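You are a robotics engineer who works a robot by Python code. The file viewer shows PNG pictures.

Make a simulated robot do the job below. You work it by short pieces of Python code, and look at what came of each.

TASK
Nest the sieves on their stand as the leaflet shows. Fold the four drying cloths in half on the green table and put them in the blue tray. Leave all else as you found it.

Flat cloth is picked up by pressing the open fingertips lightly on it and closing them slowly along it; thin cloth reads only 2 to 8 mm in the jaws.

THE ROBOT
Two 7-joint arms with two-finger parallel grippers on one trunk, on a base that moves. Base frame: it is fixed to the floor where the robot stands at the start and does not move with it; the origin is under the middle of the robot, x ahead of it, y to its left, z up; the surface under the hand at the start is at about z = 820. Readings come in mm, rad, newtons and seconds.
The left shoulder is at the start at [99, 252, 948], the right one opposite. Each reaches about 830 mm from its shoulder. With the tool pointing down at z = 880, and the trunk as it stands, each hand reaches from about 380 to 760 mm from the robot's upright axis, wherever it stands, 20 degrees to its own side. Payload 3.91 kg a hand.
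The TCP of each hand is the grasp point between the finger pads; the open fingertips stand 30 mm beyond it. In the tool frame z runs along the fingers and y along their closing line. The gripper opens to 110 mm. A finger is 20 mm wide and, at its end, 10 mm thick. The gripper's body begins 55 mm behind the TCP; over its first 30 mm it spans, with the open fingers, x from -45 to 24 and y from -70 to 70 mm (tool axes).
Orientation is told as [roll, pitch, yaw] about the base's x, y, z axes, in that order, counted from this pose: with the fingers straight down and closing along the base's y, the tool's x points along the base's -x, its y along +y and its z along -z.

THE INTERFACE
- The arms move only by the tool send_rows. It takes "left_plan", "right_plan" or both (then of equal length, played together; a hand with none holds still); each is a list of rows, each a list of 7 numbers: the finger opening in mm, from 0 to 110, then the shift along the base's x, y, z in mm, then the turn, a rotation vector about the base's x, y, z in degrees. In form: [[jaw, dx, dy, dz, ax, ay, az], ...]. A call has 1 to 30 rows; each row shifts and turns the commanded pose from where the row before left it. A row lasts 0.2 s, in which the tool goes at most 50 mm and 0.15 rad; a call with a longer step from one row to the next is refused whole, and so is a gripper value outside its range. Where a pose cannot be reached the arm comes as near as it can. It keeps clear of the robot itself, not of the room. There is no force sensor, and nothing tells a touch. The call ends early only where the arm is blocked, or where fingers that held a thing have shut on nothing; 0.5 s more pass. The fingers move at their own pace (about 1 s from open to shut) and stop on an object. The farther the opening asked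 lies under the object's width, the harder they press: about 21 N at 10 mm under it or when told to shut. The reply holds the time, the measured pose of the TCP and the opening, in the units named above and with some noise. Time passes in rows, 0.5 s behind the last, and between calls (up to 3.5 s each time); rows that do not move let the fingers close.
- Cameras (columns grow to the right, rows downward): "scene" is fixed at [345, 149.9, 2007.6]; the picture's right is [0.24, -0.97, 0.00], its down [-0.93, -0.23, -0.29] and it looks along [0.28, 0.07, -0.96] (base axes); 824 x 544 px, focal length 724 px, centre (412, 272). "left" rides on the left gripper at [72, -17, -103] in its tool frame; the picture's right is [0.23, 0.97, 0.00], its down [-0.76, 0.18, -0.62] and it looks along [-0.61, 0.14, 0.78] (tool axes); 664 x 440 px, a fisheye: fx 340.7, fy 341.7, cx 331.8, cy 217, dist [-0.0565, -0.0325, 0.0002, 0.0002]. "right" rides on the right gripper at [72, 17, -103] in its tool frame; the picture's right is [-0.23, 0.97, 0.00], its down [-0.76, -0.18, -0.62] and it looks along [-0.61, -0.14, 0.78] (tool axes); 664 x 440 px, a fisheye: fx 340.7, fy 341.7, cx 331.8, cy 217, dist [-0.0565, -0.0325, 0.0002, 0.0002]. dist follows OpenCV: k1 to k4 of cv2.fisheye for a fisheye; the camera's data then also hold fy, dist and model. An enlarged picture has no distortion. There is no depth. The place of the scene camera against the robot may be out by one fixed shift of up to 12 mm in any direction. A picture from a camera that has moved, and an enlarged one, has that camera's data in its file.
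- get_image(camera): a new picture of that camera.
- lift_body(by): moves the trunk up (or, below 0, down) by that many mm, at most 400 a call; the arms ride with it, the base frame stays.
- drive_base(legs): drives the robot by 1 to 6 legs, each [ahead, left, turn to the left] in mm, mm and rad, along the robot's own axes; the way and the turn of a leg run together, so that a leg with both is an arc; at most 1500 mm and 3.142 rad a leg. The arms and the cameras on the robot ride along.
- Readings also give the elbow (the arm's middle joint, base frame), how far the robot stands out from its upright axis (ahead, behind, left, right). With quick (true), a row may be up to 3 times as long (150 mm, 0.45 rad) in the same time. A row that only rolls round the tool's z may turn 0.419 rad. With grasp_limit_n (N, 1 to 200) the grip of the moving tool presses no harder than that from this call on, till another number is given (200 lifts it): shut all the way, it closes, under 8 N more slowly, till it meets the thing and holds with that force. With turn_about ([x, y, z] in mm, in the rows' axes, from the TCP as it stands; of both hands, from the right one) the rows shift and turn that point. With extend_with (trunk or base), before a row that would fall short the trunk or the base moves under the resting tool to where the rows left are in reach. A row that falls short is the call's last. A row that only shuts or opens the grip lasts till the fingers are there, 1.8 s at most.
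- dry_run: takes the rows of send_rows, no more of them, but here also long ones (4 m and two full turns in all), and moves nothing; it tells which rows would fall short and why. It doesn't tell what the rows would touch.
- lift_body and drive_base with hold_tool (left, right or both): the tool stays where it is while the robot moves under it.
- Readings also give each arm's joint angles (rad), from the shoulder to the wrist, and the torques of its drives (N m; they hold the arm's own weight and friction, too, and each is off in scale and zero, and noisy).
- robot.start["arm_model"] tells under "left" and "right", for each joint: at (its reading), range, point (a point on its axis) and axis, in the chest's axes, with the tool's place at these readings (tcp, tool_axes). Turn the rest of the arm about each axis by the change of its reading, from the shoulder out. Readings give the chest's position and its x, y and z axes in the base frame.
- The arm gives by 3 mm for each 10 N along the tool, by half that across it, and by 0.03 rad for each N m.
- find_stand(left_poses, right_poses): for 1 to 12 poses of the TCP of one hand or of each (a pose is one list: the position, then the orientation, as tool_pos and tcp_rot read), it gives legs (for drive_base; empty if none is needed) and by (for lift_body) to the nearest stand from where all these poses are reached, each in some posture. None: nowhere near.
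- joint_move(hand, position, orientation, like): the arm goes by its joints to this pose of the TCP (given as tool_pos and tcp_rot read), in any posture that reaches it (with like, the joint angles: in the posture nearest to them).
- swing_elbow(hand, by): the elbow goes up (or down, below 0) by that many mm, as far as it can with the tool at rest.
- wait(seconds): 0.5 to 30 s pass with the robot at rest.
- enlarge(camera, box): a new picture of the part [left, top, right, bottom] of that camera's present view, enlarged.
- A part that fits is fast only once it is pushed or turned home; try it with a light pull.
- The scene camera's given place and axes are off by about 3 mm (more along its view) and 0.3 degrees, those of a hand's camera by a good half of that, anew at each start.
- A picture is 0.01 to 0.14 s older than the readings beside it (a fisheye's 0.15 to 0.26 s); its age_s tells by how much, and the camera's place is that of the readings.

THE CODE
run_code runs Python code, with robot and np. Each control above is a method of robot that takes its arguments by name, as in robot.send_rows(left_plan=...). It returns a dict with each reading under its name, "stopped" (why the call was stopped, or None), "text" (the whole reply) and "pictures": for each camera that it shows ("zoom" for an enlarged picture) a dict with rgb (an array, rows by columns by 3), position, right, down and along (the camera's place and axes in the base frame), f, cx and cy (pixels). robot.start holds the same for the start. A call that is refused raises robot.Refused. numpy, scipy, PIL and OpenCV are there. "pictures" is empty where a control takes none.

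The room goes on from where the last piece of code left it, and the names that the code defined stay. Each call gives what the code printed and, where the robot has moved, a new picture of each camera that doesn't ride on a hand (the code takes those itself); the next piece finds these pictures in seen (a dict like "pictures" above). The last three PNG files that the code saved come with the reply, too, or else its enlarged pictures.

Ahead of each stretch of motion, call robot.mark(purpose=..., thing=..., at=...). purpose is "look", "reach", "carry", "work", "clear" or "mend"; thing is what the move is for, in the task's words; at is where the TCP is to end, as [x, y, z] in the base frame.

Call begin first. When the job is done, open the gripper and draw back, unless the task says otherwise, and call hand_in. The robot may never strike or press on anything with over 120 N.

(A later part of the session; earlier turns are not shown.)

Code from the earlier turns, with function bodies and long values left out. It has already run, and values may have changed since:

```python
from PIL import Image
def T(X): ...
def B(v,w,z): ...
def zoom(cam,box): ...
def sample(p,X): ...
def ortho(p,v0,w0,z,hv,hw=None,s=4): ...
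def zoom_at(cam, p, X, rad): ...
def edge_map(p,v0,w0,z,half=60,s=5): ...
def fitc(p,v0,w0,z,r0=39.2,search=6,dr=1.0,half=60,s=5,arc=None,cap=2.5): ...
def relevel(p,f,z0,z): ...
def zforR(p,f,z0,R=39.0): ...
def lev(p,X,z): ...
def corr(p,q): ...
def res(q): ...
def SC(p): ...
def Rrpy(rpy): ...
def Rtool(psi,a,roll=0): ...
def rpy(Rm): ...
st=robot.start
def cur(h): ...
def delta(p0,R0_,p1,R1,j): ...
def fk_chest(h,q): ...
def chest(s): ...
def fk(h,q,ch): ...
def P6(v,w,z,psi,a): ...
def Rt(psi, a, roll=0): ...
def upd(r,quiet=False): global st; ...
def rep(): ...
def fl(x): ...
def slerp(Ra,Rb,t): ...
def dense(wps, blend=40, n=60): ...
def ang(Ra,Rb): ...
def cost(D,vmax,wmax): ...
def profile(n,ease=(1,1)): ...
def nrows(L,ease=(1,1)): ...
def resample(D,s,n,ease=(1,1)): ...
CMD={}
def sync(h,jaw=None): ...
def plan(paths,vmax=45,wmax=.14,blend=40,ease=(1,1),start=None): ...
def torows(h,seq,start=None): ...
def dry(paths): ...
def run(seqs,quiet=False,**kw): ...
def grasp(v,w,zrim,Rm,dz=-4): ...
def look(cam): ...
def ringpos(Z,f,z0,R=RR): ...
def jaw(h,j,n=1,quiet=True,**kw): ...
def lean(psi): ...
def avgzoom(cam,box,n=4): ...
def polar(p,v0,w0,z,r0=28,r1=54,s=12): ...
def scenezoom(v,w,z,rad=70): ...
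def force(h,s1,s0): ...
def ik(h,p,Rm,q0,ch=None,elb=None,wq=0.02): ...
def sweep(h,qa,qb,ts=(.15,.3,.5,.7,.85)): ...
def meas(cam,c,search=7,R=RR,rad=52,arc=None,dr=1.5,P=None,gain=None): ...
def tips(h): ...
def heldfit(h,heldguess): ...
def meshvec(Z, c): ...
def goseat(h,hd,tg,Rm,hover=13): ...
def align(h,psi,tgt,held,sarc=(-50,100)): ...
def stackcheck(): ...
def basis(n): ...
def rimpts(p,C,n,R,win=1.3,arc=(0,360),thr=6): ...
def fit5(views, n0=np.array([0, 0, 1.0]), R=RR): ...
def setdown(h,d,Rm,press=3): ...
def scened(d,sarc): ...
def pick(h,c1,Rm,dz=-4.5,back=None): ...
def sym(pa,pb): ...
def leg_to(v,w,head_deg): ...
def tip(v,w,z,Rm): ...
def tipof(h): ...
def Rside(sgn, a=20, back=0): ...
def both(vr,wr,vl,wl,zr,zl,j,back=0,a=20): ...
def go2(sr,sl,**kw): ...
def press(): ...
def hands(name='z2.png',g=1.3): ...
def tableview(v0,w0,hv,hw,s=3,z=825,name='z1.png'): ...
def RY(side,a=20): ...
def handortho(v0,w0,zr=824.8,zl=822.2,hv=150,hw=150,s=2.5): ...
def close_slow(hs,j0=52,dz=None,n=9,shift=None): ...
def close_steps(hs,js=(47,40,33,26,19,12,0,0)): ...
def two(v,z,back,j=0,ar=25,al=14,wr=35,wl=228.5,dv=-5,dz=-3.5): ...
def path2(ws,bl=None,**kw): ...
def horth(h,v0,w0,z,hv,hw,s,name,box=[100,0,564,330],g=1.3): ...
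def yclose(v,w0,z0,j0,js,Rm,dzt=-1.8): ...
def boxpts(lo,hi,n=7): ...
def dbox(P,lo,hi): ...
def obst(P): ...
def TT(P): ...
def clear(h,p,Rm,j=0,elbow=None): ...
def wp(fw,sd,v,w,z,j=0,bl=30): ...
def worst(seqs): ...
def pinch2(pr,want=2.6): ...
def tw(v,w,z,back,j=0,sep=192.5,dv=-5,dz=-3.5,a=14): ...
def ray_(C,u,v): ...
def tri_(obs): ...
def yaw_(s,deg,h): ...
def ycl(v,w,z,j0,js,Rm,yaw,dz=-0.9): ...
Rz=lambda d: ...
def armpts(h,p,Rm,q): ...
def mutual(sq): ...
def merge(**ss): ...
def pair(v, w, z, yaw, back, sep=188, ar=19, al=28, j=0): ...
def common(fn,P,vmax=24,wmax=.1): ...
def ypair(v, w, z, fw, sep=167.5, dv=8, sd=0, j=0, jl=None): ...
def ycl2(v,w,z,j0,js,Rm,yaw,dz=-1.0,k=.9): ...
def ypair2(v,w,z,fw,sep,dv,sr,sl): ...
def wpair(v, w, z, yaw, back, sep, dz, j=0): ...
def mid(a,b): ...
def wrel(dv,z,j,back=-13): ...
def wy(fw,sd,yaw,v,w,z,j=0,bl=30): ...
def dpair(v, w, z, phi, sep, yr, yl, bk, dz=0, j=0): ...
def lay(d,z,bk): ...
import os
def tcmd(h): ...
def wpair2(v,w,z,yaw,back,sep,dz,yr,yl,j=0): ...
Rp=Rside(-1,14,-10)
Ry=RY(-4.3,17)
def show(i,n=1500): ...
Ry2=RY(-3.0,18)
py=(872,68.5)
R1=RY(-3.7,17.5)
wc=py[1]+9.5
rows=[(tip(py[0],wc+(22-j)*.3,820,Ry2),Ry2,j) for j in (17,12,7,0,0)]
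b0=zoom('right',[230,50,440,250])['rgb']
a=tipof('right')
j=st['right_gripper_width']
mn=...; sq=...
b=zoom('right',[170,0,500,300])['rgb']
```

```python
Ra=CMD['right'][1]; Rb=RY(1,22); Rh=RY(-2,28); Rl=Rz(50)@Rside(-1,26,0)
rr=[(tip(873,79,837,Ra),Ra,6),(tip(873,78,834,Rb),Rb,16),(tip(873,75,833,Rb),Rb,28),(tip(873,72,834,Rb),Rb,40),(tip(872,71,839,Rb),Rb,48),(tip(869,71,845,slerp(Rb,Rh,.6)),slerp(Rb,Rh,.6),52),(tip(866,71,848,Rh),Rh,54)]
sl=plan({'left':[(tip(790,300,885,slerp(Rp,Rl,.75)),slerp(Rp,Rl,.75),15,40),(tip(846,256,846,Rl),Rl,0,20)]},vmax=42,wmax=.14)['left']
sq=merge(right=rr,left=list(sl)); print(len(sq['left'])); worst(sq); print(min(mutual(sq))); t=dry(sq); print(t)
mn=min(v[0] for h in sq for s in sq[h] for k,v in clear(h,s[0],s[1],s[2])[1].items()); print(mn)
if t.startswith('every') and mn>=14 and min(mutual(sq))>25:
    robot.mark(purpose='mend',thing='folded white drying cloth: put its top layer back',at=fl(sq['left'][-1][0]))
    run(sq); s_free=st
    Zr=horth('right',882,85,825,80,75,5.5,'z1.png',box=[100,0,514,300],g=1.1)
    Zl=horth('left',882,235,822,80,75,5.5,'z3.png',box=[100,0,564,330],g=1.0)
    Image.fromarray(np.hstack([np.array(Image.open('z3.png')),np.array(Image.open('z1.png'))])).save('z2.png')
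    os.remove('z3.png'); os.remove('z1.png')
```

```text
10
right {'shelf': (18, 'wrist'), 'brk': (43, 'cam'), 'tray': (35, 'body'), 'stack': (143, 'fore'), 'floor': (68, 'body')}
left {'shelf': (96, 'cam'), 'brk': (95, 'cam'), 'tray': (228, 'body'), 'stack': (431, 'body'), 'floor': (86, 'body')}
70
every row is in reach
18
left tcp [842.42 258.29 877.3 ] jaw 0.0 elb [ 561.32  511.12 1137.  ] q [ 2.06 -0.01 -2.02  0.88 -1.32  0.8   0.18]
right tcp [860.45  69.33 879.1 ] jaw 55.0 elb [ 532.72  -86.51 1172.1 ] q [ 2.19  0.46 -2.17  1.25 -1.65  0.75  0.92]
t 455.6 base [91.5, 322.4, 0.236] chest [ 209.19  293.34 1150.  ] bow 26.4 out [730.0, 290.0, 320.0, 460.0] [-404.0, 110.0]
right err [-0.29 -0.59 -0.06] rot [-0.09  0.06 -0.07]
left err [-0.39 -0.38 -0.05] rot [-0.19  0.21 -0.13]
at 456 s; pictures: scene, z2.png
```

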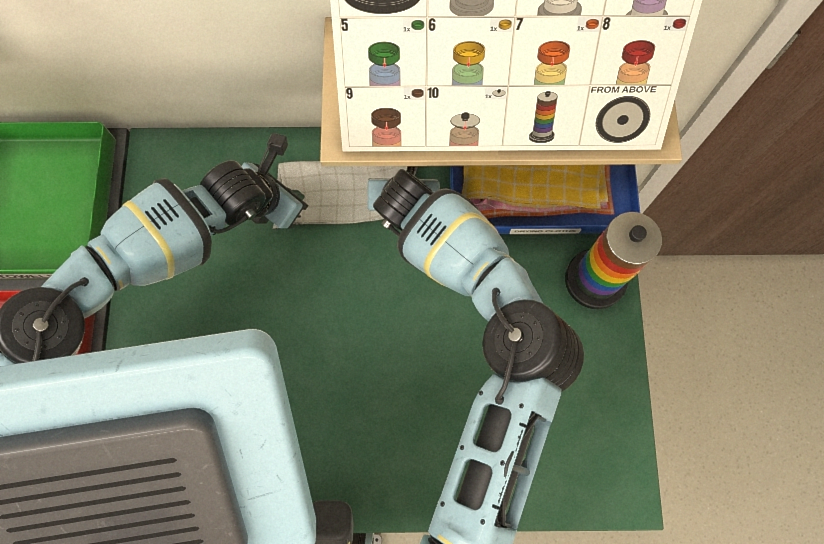

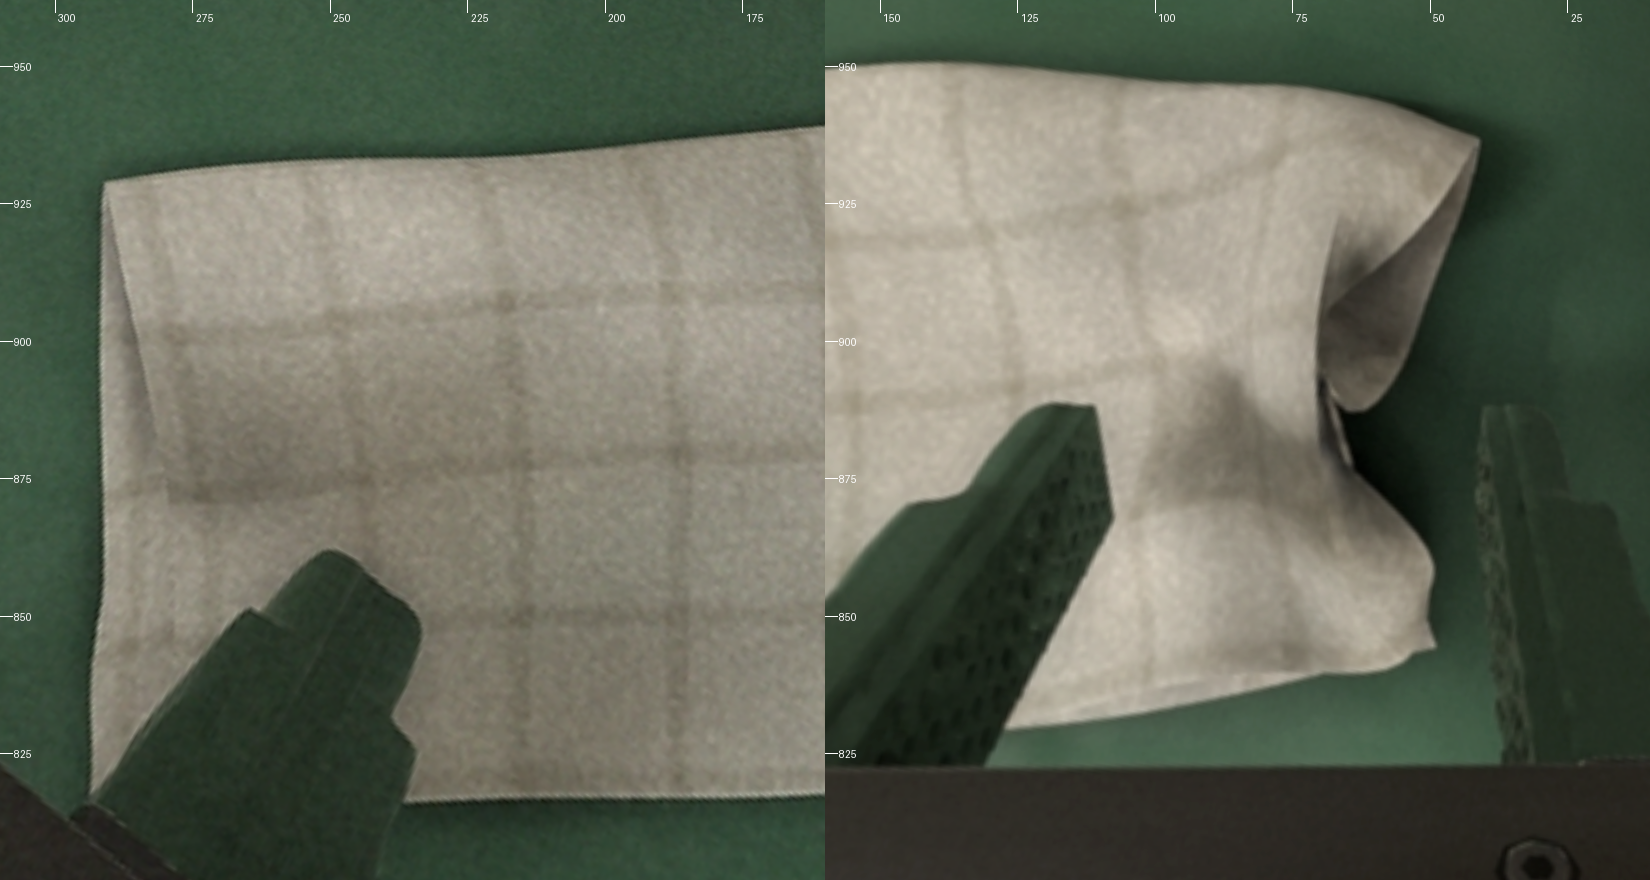

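```python
Zr=zoom('right',[250,40,420,230]); Image.fromarray(np.clip(Zr['rgb']*1.3,0,255).astype(np.uint8)).save('z1.png')
hands('z2.png',1.1)
print(T(np.array(Zr['position'])))
```

```text
[ 876.75   47.78 1003.2 ]
at 456 s; pictures: z1.png, z2.png
```

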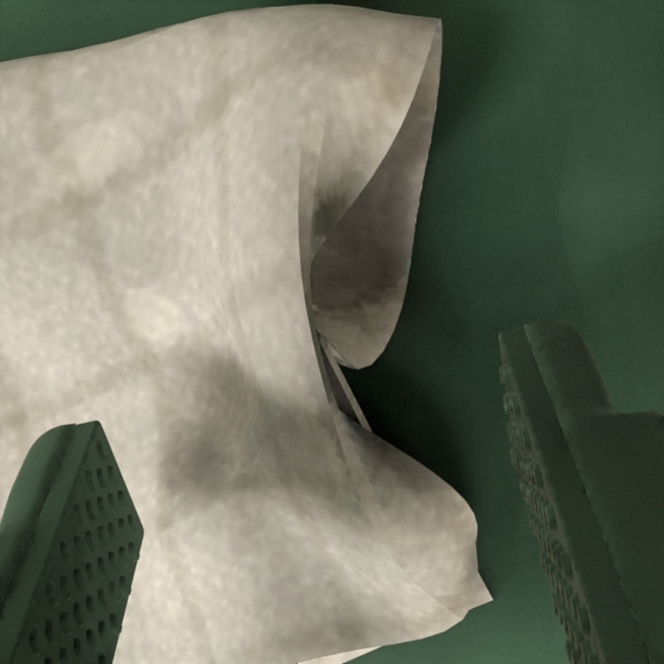

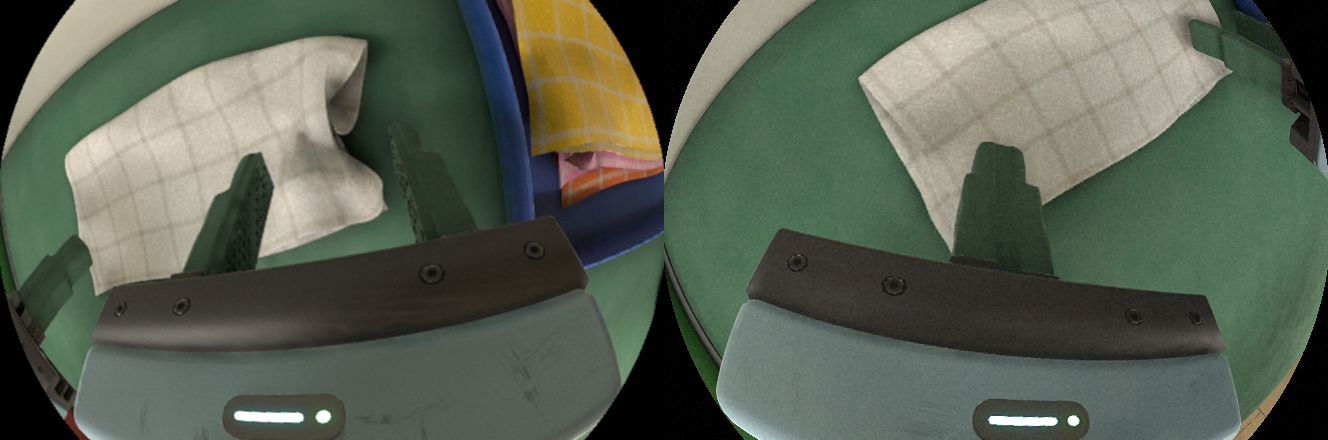

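```python
robot.mark(purpose='mend',thing='folded white drying cloth: slide its top layer back',at=fl(tip(846,278,819.8,Rl)))
run({'left':[(tip(846,254,834,Rl),Rl,0),(tip(846,253,824,Rl),Rl,0),(tip(846,253,819.8,Rl),Rl,0)]},quiet=True); o=press()
if 0.6<o['left']<5:
    run({'left':[(tip(846,w,819.8,Rl),Rl,0) for w in (257,264,271,277)]},quiet=True); o=press()
Zr=horth('right',882,85,825,80,75,5.5,'z1.png',box=[100,0,514,300],g=1.1)
Zl=horth('left',882,245,822,80,75,5.5,'z3.png',box=[100,0,564,330],g=1.0)
Image.fromarray(np.hstack([np.array(Image.open('z3.png')),np.array(Image.open('z1.png'))])).save('z2.png')
os.remove('z3.png'); os.remove('z1.png')
```

```text
right tip [865.54  70.29 847.73] pressed -0.3 force [ 1.46  0.59 -0.49] jaw 55.0
left tip [846.27 252.63 819.66] pressed -0.1 force [0.02 1.12 0.2 ] jaw 0.0
at 457 s; pictures: scene, z2.png
```

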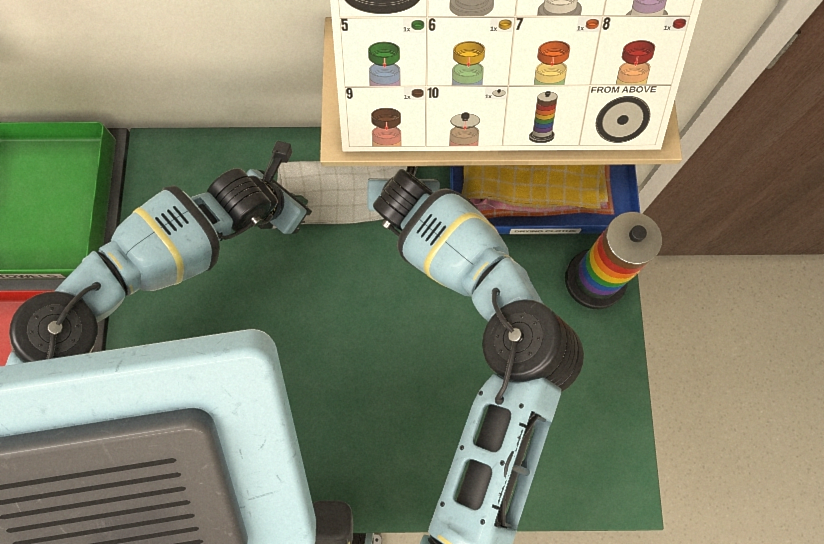

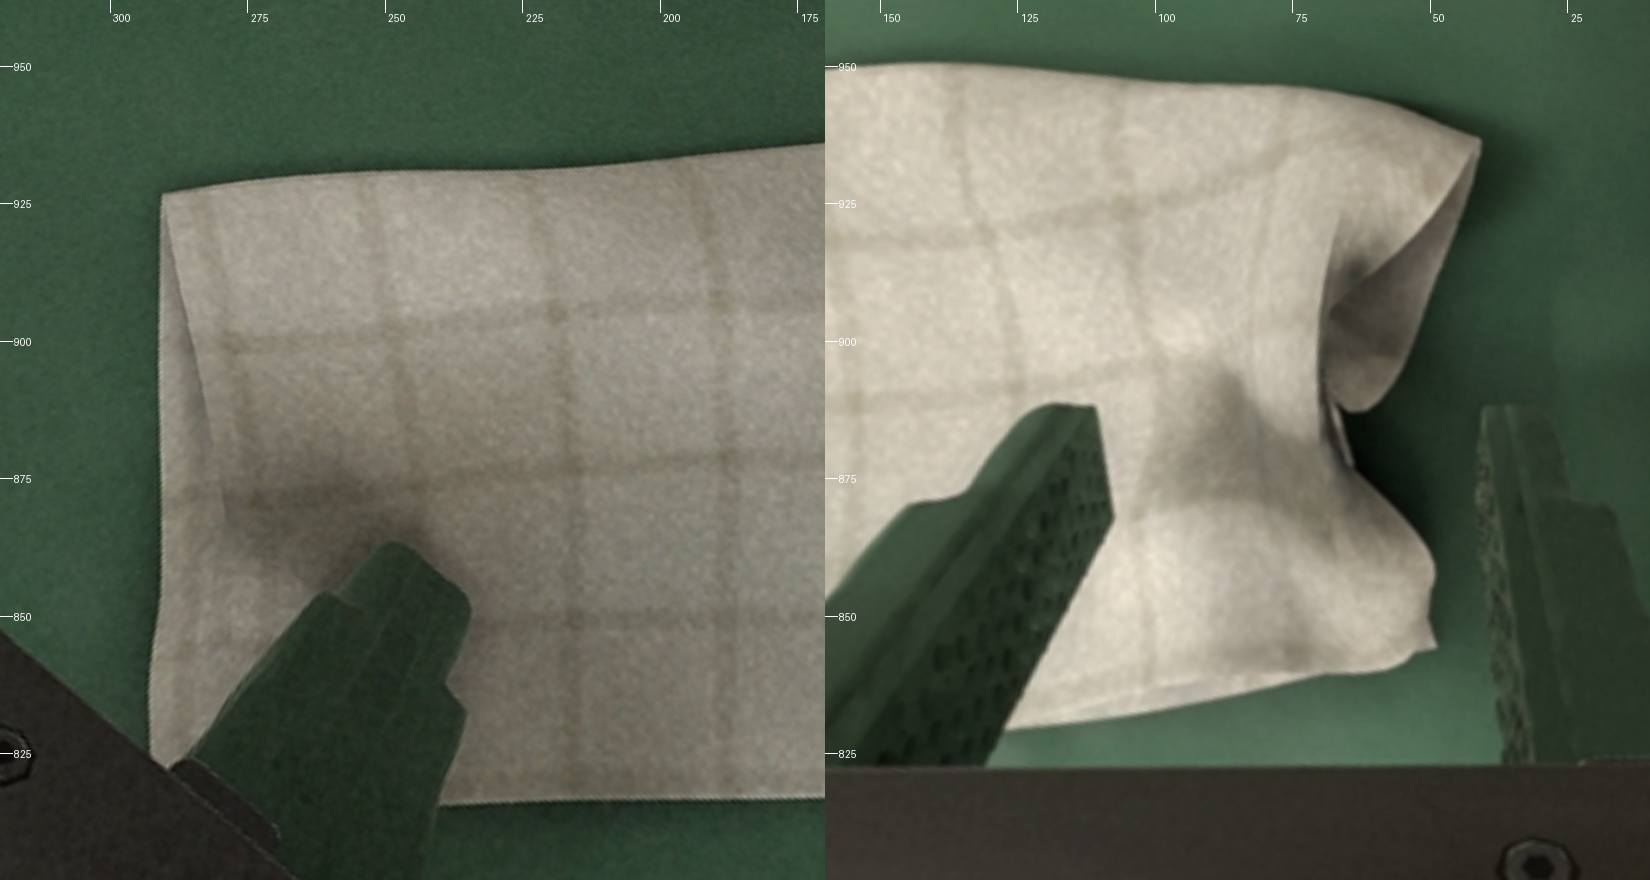

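```python
run({'left':[(tip(846,253,817.2,Rl),Rl,0)]+[(tip(846,w,817.2,Rl),Rl,0) for w in (257,264,271,276)]},quiet=True); o=press()
def both(v0=882,wl=245,wr=85):
    Zr=horth('right',v0,wr,825,80,75,5.5,'z1.png',box=[100,0,514,300],g=1.1)
    Zl=horth('left',v0,wl,822,80,75,5.5,'z3.png',box=[100,0,564,330],g=1.0)
    Image.fromarray(np.hstack([np.array(Image.open('z3.png')),np.array(Image.open('z1.png'))])).save('z2.png')
    os.remove('z3.png'); os.remove('z1.png')
both()
```

```text
right tip [865.42  70.22 847.83] pressed -0.2 force [ 3.51  1.28 -2.36] jaw 55.0
left tip [845.94 275.6  818.77] pressed 1.6 force [ 0.33 -0.81  2.7 ] jaw 0.0
at 458 s; pictures: scene, z2.png
```

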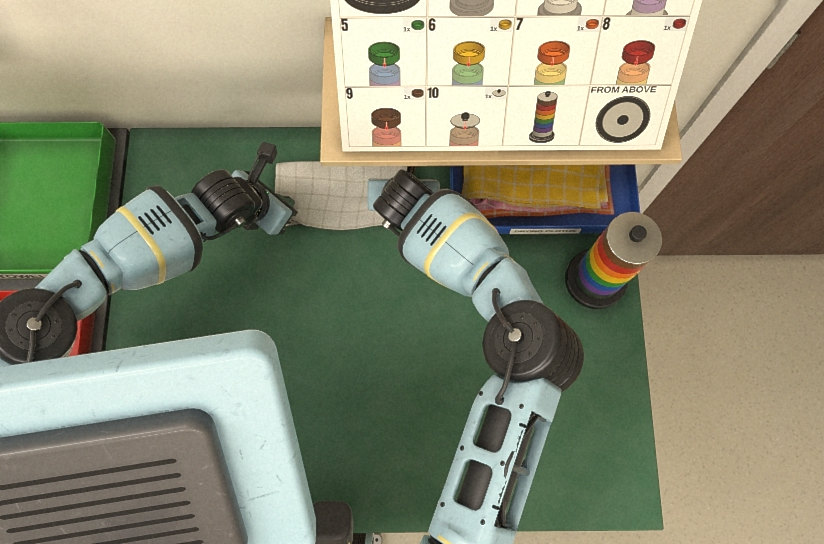

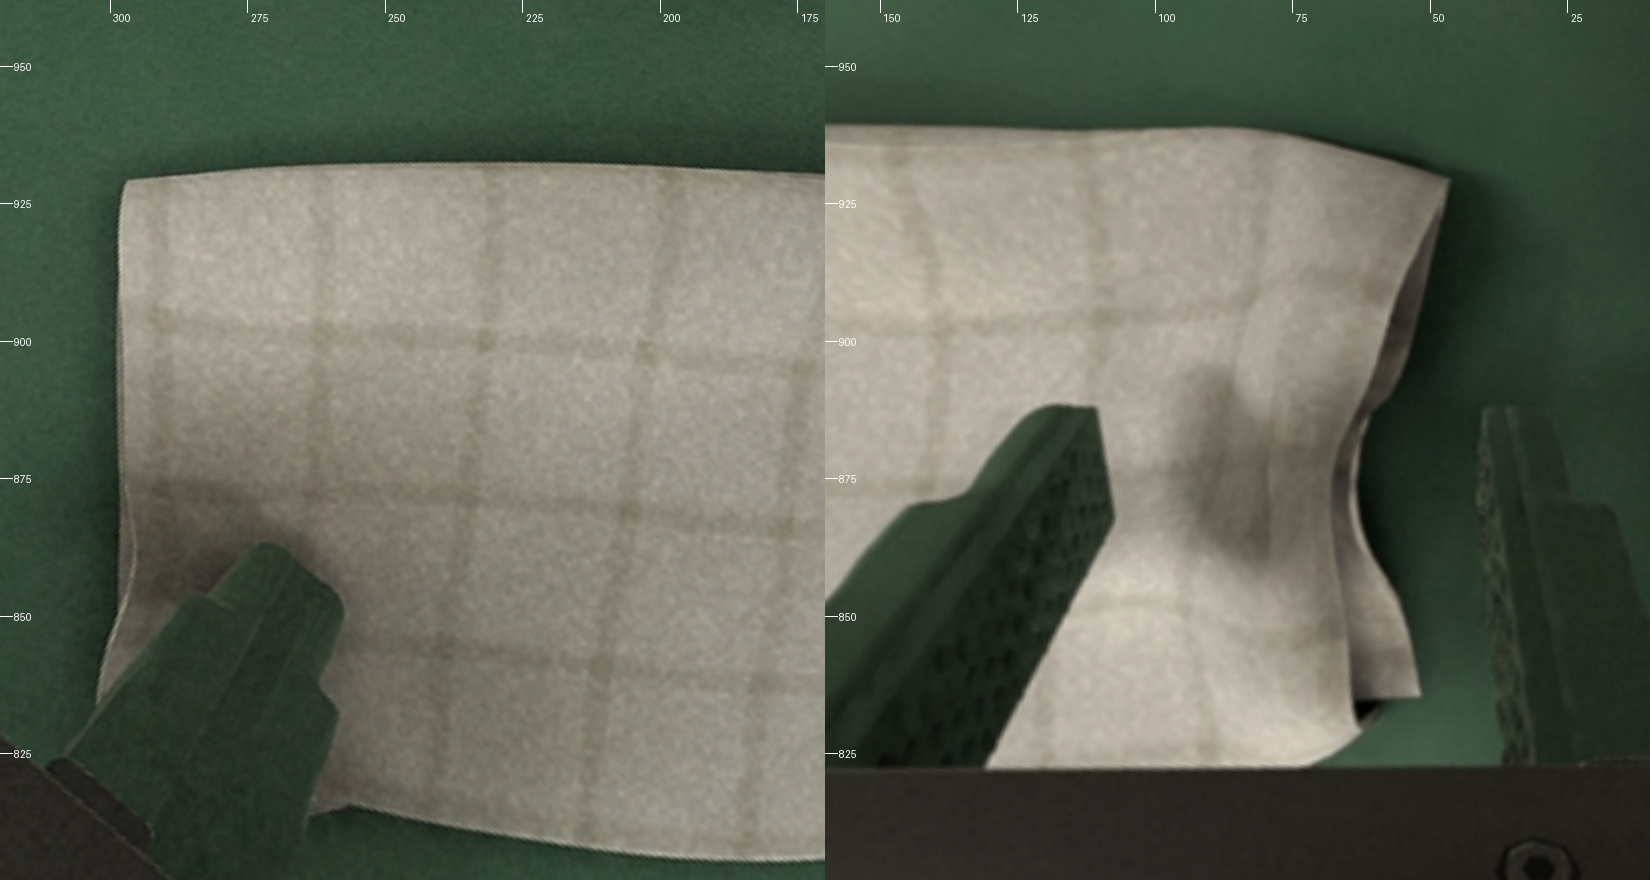

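```python
Ry2=RY(-2.4,17); py=(868,76); R1=RY(-2.2,23)
sq={'right':[(tip(867,73.5,840,R1),R1,52),(tip(868,75.5,831,RY(-2.4,19)),RY(-2.4,19),50),(tip(*py,825,Ry2),Ry2,50),(tip(*py,821.0,Ry2),Ry2,50)]}
mn=min(v[0] for s in sq['right'] for k,v in clear('right',s[0],s[1],s[2])[1].items()); print(mn, mutual(sq))
if mn>=12:
    robot.mark(purpose='reach',thing='folded white drying cloth: both layers at its right edge',at=fl(sq['right'][-1][0]))
    run(sq,quiet=True); o=press()
    Zr=horth('right',880,78,823,60,50,8,'z2.png',box=[180,20,490,290],g=1.1)
```

```text
19 [86, 85, 85, 85]
right tip [867.56  74.9  823.02] pressed 2.0 force [0.94 0.33 1.61] jaw 50.2
left tip [845.76 275.85 818.87] pressed 1.7 force [-2.05  1.45  4.18] jaw 0.0
at 459 s; pictures: scene, z2.png
```

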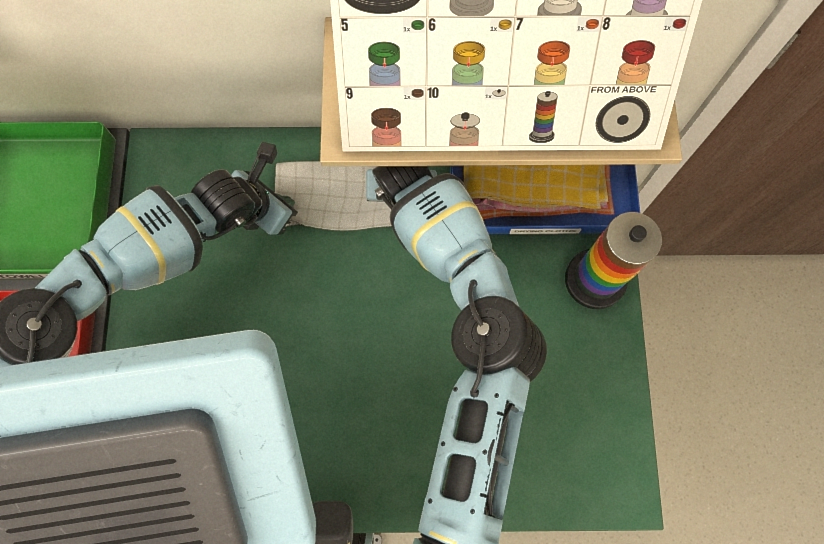

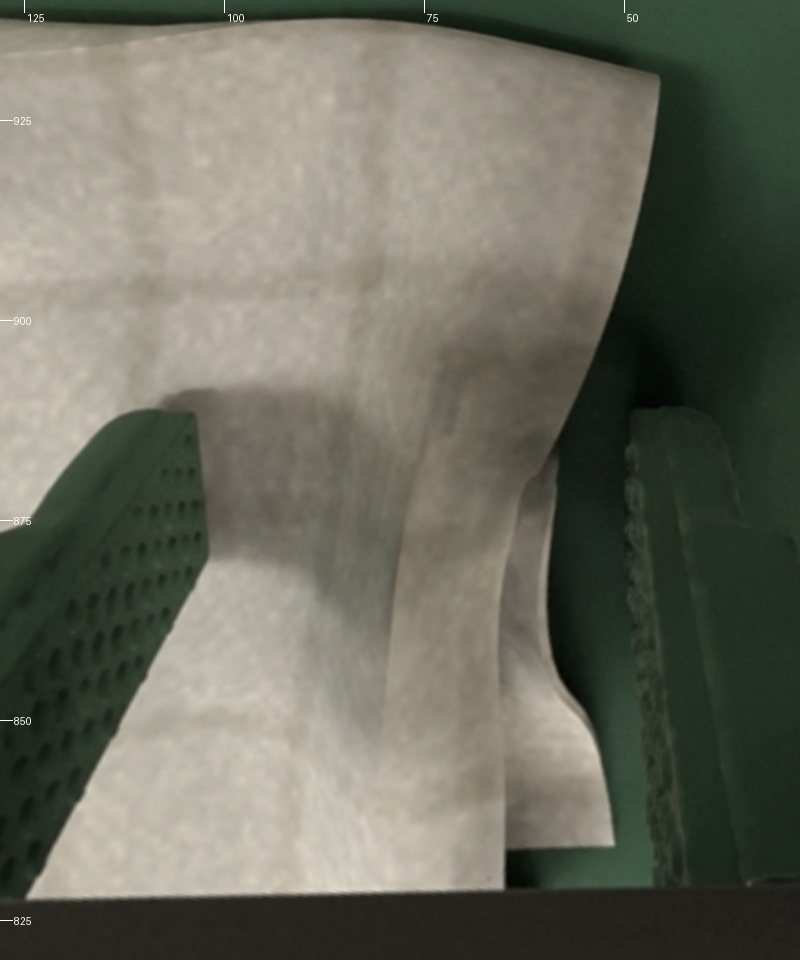

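```python
robot.mark(purpose='reach',thing='folded white drying cloth: pinch both layers',at=fl(tip(py[0],py[1]+19,820,Ry2)))
rows=[(tip(py[0],py[1]+(50-j)/2*.95,821-min(1,(50-j)/10),Ry2),Ry2,j) for j in (46,42,38,34,30,26,22)]
run({'right':rows},quiet=True); o=press()
Zr=horth('right',880,85,823,60,50,8,'z2.png',box=[180,20,490,290],g=1.1)
b=zoom('right',[230,50,440,250])['rgb']; Image.fromarray(np.clip(b*1.3,0,255).astype(np.uint8)).save('z1.png')
```

```text
right tip [867.53  87.65 822.82] pressed 2.8 force [ 2.37 -0.56  2.39] jaw 19.6
left tip [845.85 275.68 818.77] pressed 1.6 force [ 0.23 -0.01  2.75] jaw 0.0
at 461 s; pictures: scene, z2.png, z1.png
```

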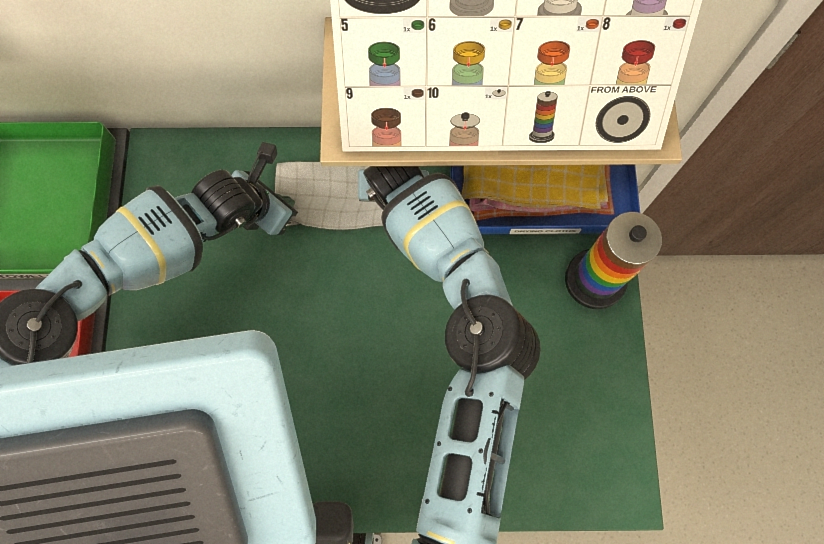

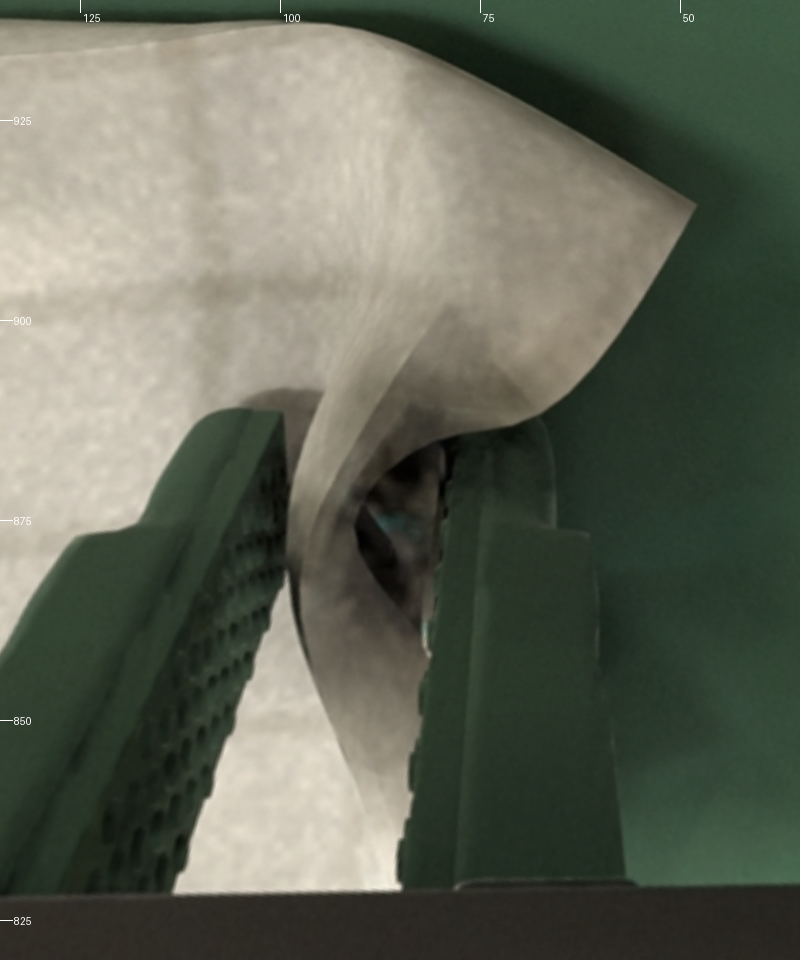

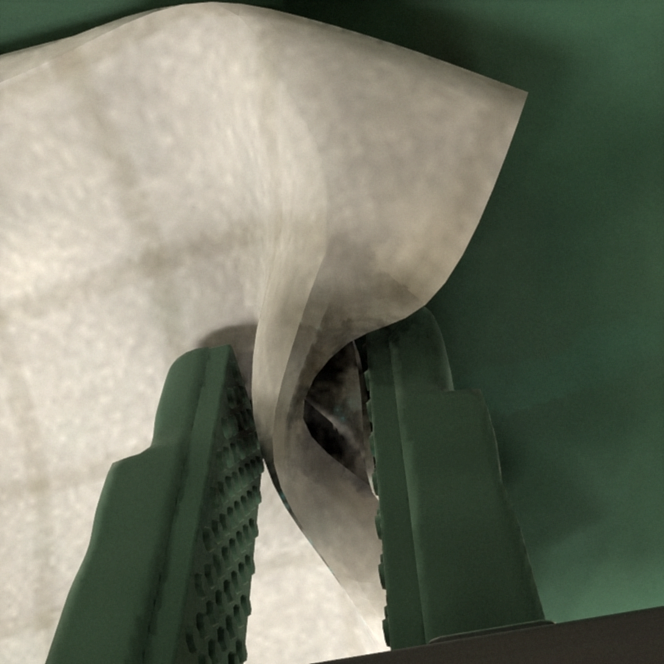

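```python
wc=py[1]+13.3
rows=[(tip(py[0],wc+(22-j)*.42,820,Ry2),Ry2,j) for j in (17,12,7,0,0)]
run({'right':rows},quiet=True); o=press()
b0=zoom('right',[230,50,440,250])['rgb']
a=tipof('right'); j=st['right_gripper_width']
if 3.0<j<12:
    sq=plan({'right':[wp(25,3,869,a[1]-3,841,bl=0)],'left':[(tip(844,278,846,Rl),Rl,0,0)]},vmax=9,wmax=.07); worst(sq)
    mn=min(v[0] for s in sq['right'] for k,v in clear('right',s[0],s[1],s[2])[1].items()); print(mn,min(mutual(sq)))
    if mn>=14:
        robot.mark(purpose='carry',thing='folded white drying cloth',at=fl(wp(27,39,888,-258,870)[0]))
        run(sq,quiet=True); o=press()
b=zoom('right',[170,0,500,300])['rgb']; Image.fromarray(np.clip(np.hstack([b0,b])*1.25,0,255).astype(np.uint8)).save('z1.png')
both()
```

```text
right tip [868.28  94.26 823.11] pressed 3.1 force [ 4.54 -3.9   3.63] jaw 6.6
left tip [845.75 275.7  818.77] pressed 1.6 force [0.29 0.85 2.82] jaw 0.0
right {'shelf': (21, 'wrist'), 'brk': (36, 'cam'), 'tray': (42, 'body'), 'stack': (165, 'fore'), 'floor': (64, 'body')}
left {'shelf': (115, 'cam'), 'brk': (116, 'cam'), 'tray': (241, 'body'), 'stack': (451, 'body'), 'floor': (60, 'body')}
21 62
right tip [868.34  90.63 840.43] pressed -0.6 force [ 2.86  0.74 -3.07] jaw 3.6
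left tip [843.56 278.33 846.36] pressed 0.4 force [-1.46  1.72  1.25] jaw 0.0
at 464 s; pictures: scene, z2.png
```

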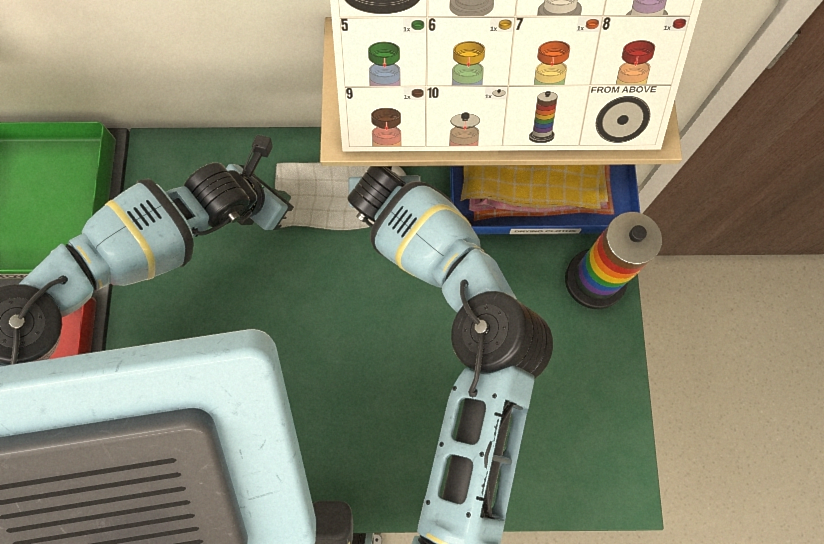

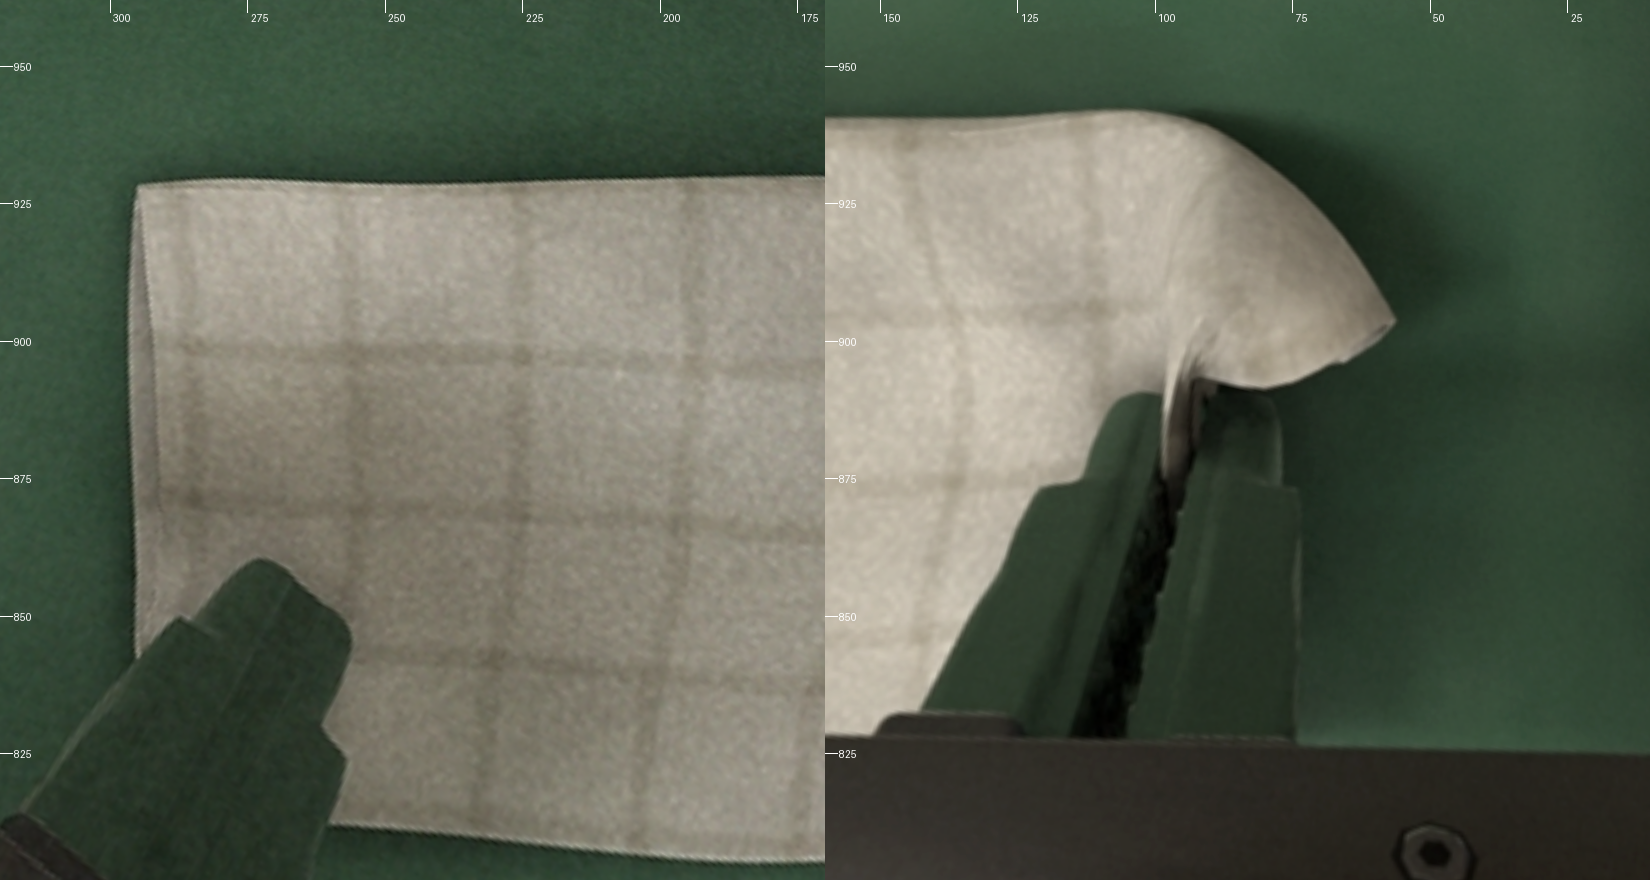

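```python
b0=zoom('right',[260,70,420,230])['rgb']
sq=plan({'right':[wp(32,9,872,74,853,bl=0)]},vmax=10,wmax=.07); worst(sq)
mn=min(v[0] for s in sq['right'] for k,v in clear('right',s[0],s[1],s[2])[1].items()); print(mn)
if mn>=14:
    run(sq,quiet=True); o=press()
both(wr=75)
b=zoom('right',[260,70,420,230])['rgb']; Image.fromarray(np.clip(np.hstack([b0,b])*1.35,0,255).astype(np.uint8)).save('z1.png')
```

```text
right {'shelf': (21, 'wrist'), 'brk': (31, 'cam'), 'tray': (52, 'body'), 'stack': (158, 'fore'), 'floor': (69, 'body')}
21
right tip [871.87  73.65 853.04] pressed 0.0 force [ 1.57  0.68 -2.51] jaw 3.6
left tip [843.49 278.04 846.06] pressed 0.1 force [ 0.24  0.25 -0.69] jaw 0.0
at 466 s; pictures: scene, z2.png, z1.png
```

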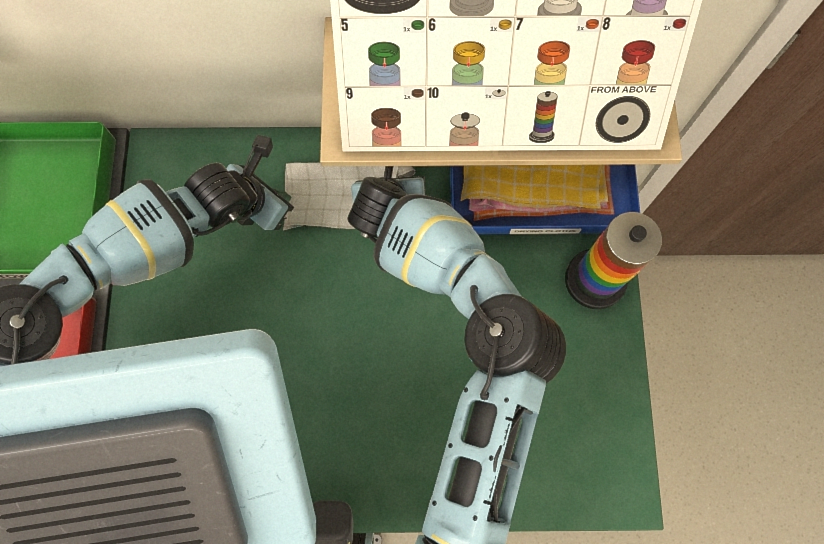

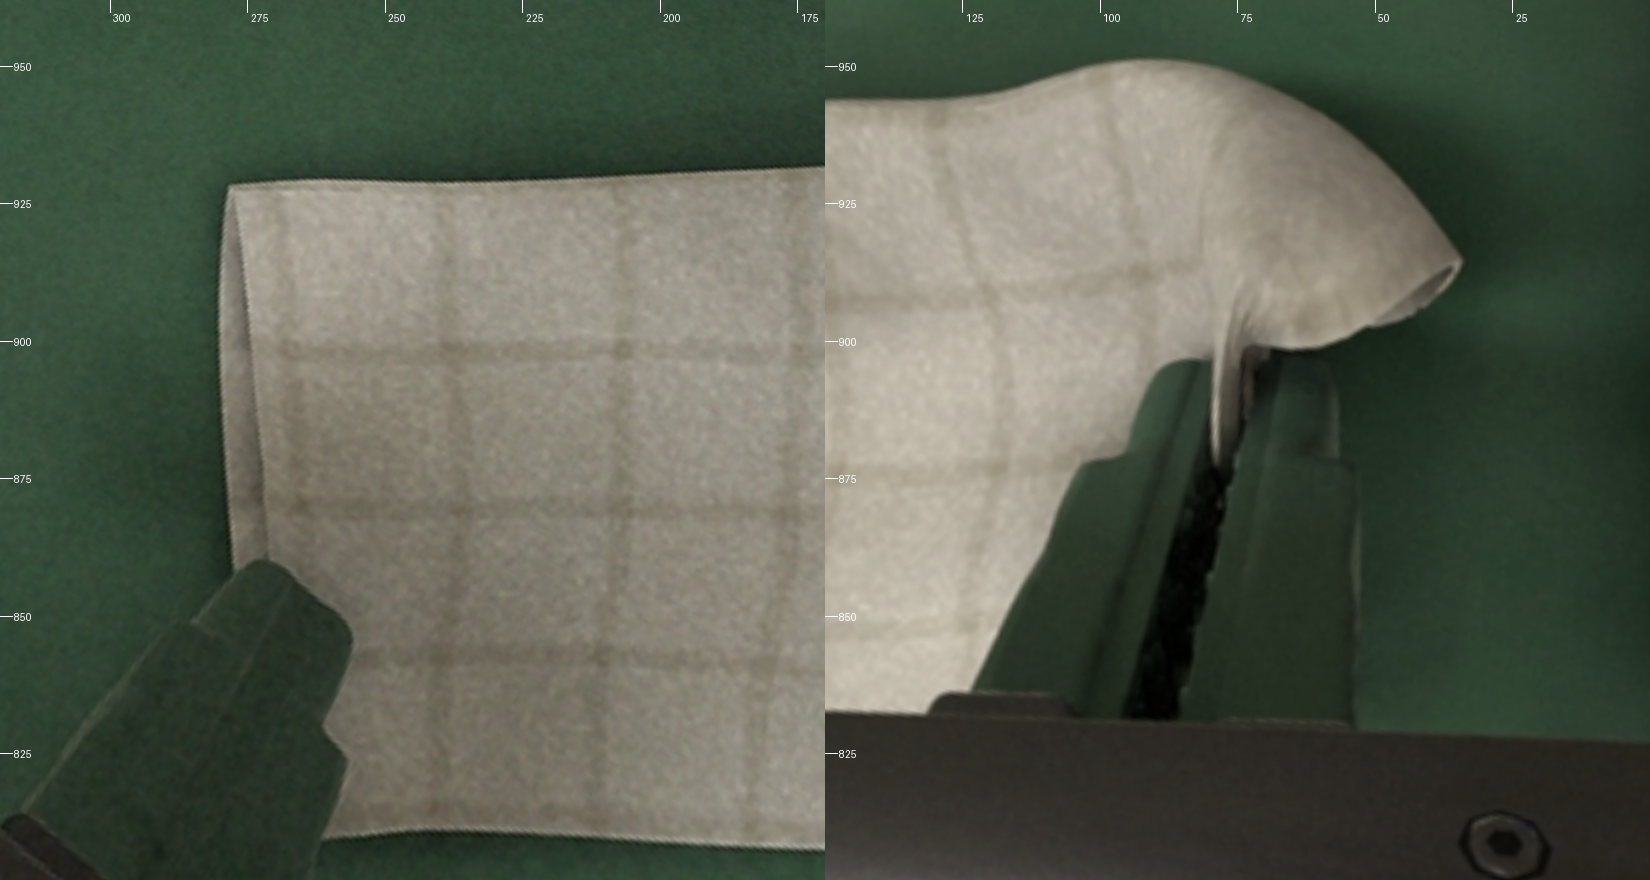

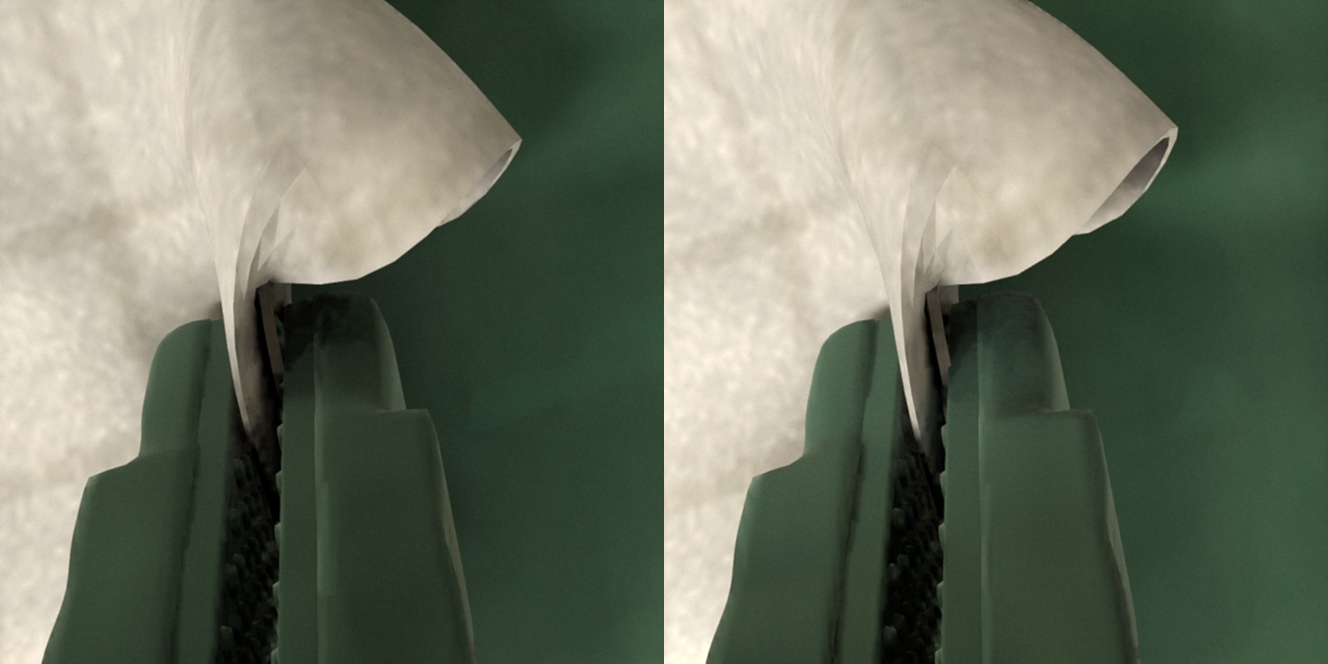

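```python
ws=[wp(37,20,876,60,880,bl=12),wp(40,31,880,38,902,bl=12),wp(40,39,886,-35,916),wp(37,40,889,-130,912),wp(32,40,890,-200,900,bl=0)]
sr=plan({'right':ws},vmax=20,wmax=.1)['right']
sl=plan({'left':[(tip(800,320,890,slerp(Rl,Rp,.3)),slerp(Rl,Rp,.3),30,40),(tip(620,460,980,Rp),Rp,80,30)]},vmax=36,wmax=.12)['left']
sq=merge(right=list(sr),left=list(sl)); print(len(sq['right'])); worst(sq); t=dry(sq); print(t,min(mutual(sq)))
mn=min(v[0] for h in sq for s in sq[h] for k,v in clear(h,s[0],s[1],s[2])[1].items()); print(mn)
if t.startswith('every') and mn>=12:
    robot.mark(purpose='carry',thing='folded white drying cloth: into the blue tray',at=fl(wp(27,39,888,-258,874)[0]))
    run(sq); print(tipof('right'))
    Z=tableview(860,-120,130,240,s=2.7,z=860,name='z1.png')
    hands('z2.png',1.2)
```

```text
18
right {'shelf': (19, 'wrist'), 'brk': (25, 'cam'), 'tray': (29, 'body'), 'stack': (57, 'body'), 'floor': (70, 'body')}
left {'shelf': (110, 'cam'), 'brk': (119, 'cam'), 'tray': (259, 'body'), 'stack': (459, 'body'), 'floor': (93, 'body')}
every row is in reach 76
19
left tcp [ 614.78  458.23 1011.  ] jaw 80.7 elb [ 444.19  770.87 1260.  ] q [ 2.59  0.83 -2.07  2.14 -1.37  1.03 -0.38]
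right tcp [ 881.81 -181.14  923.9 ] jaw 3.6 elb [ 501.4  -146.85 1158.  ] q [ 2.15  0.67 -2.15  1.11 -2.22  0.99  0.63]
t 469.5 base [91.5, 322.4, 0.236] chest [ 208.95  293.19 1151.3 ] bow 26.3 out [750.0, 290.0, 560.0, 510.0] [-404.0, 110.0]
right err [-0.78 -0.9   0.35] rot [ 0.05 -0.24 -0.1 ]
left err [ 0.26  0.68 -0.05] rot [ 0.24 -0.14 -0.25]
[ 889.29 -200.91  900.39]
at 470 s; pictures: scene, z1.png, z2.png
```

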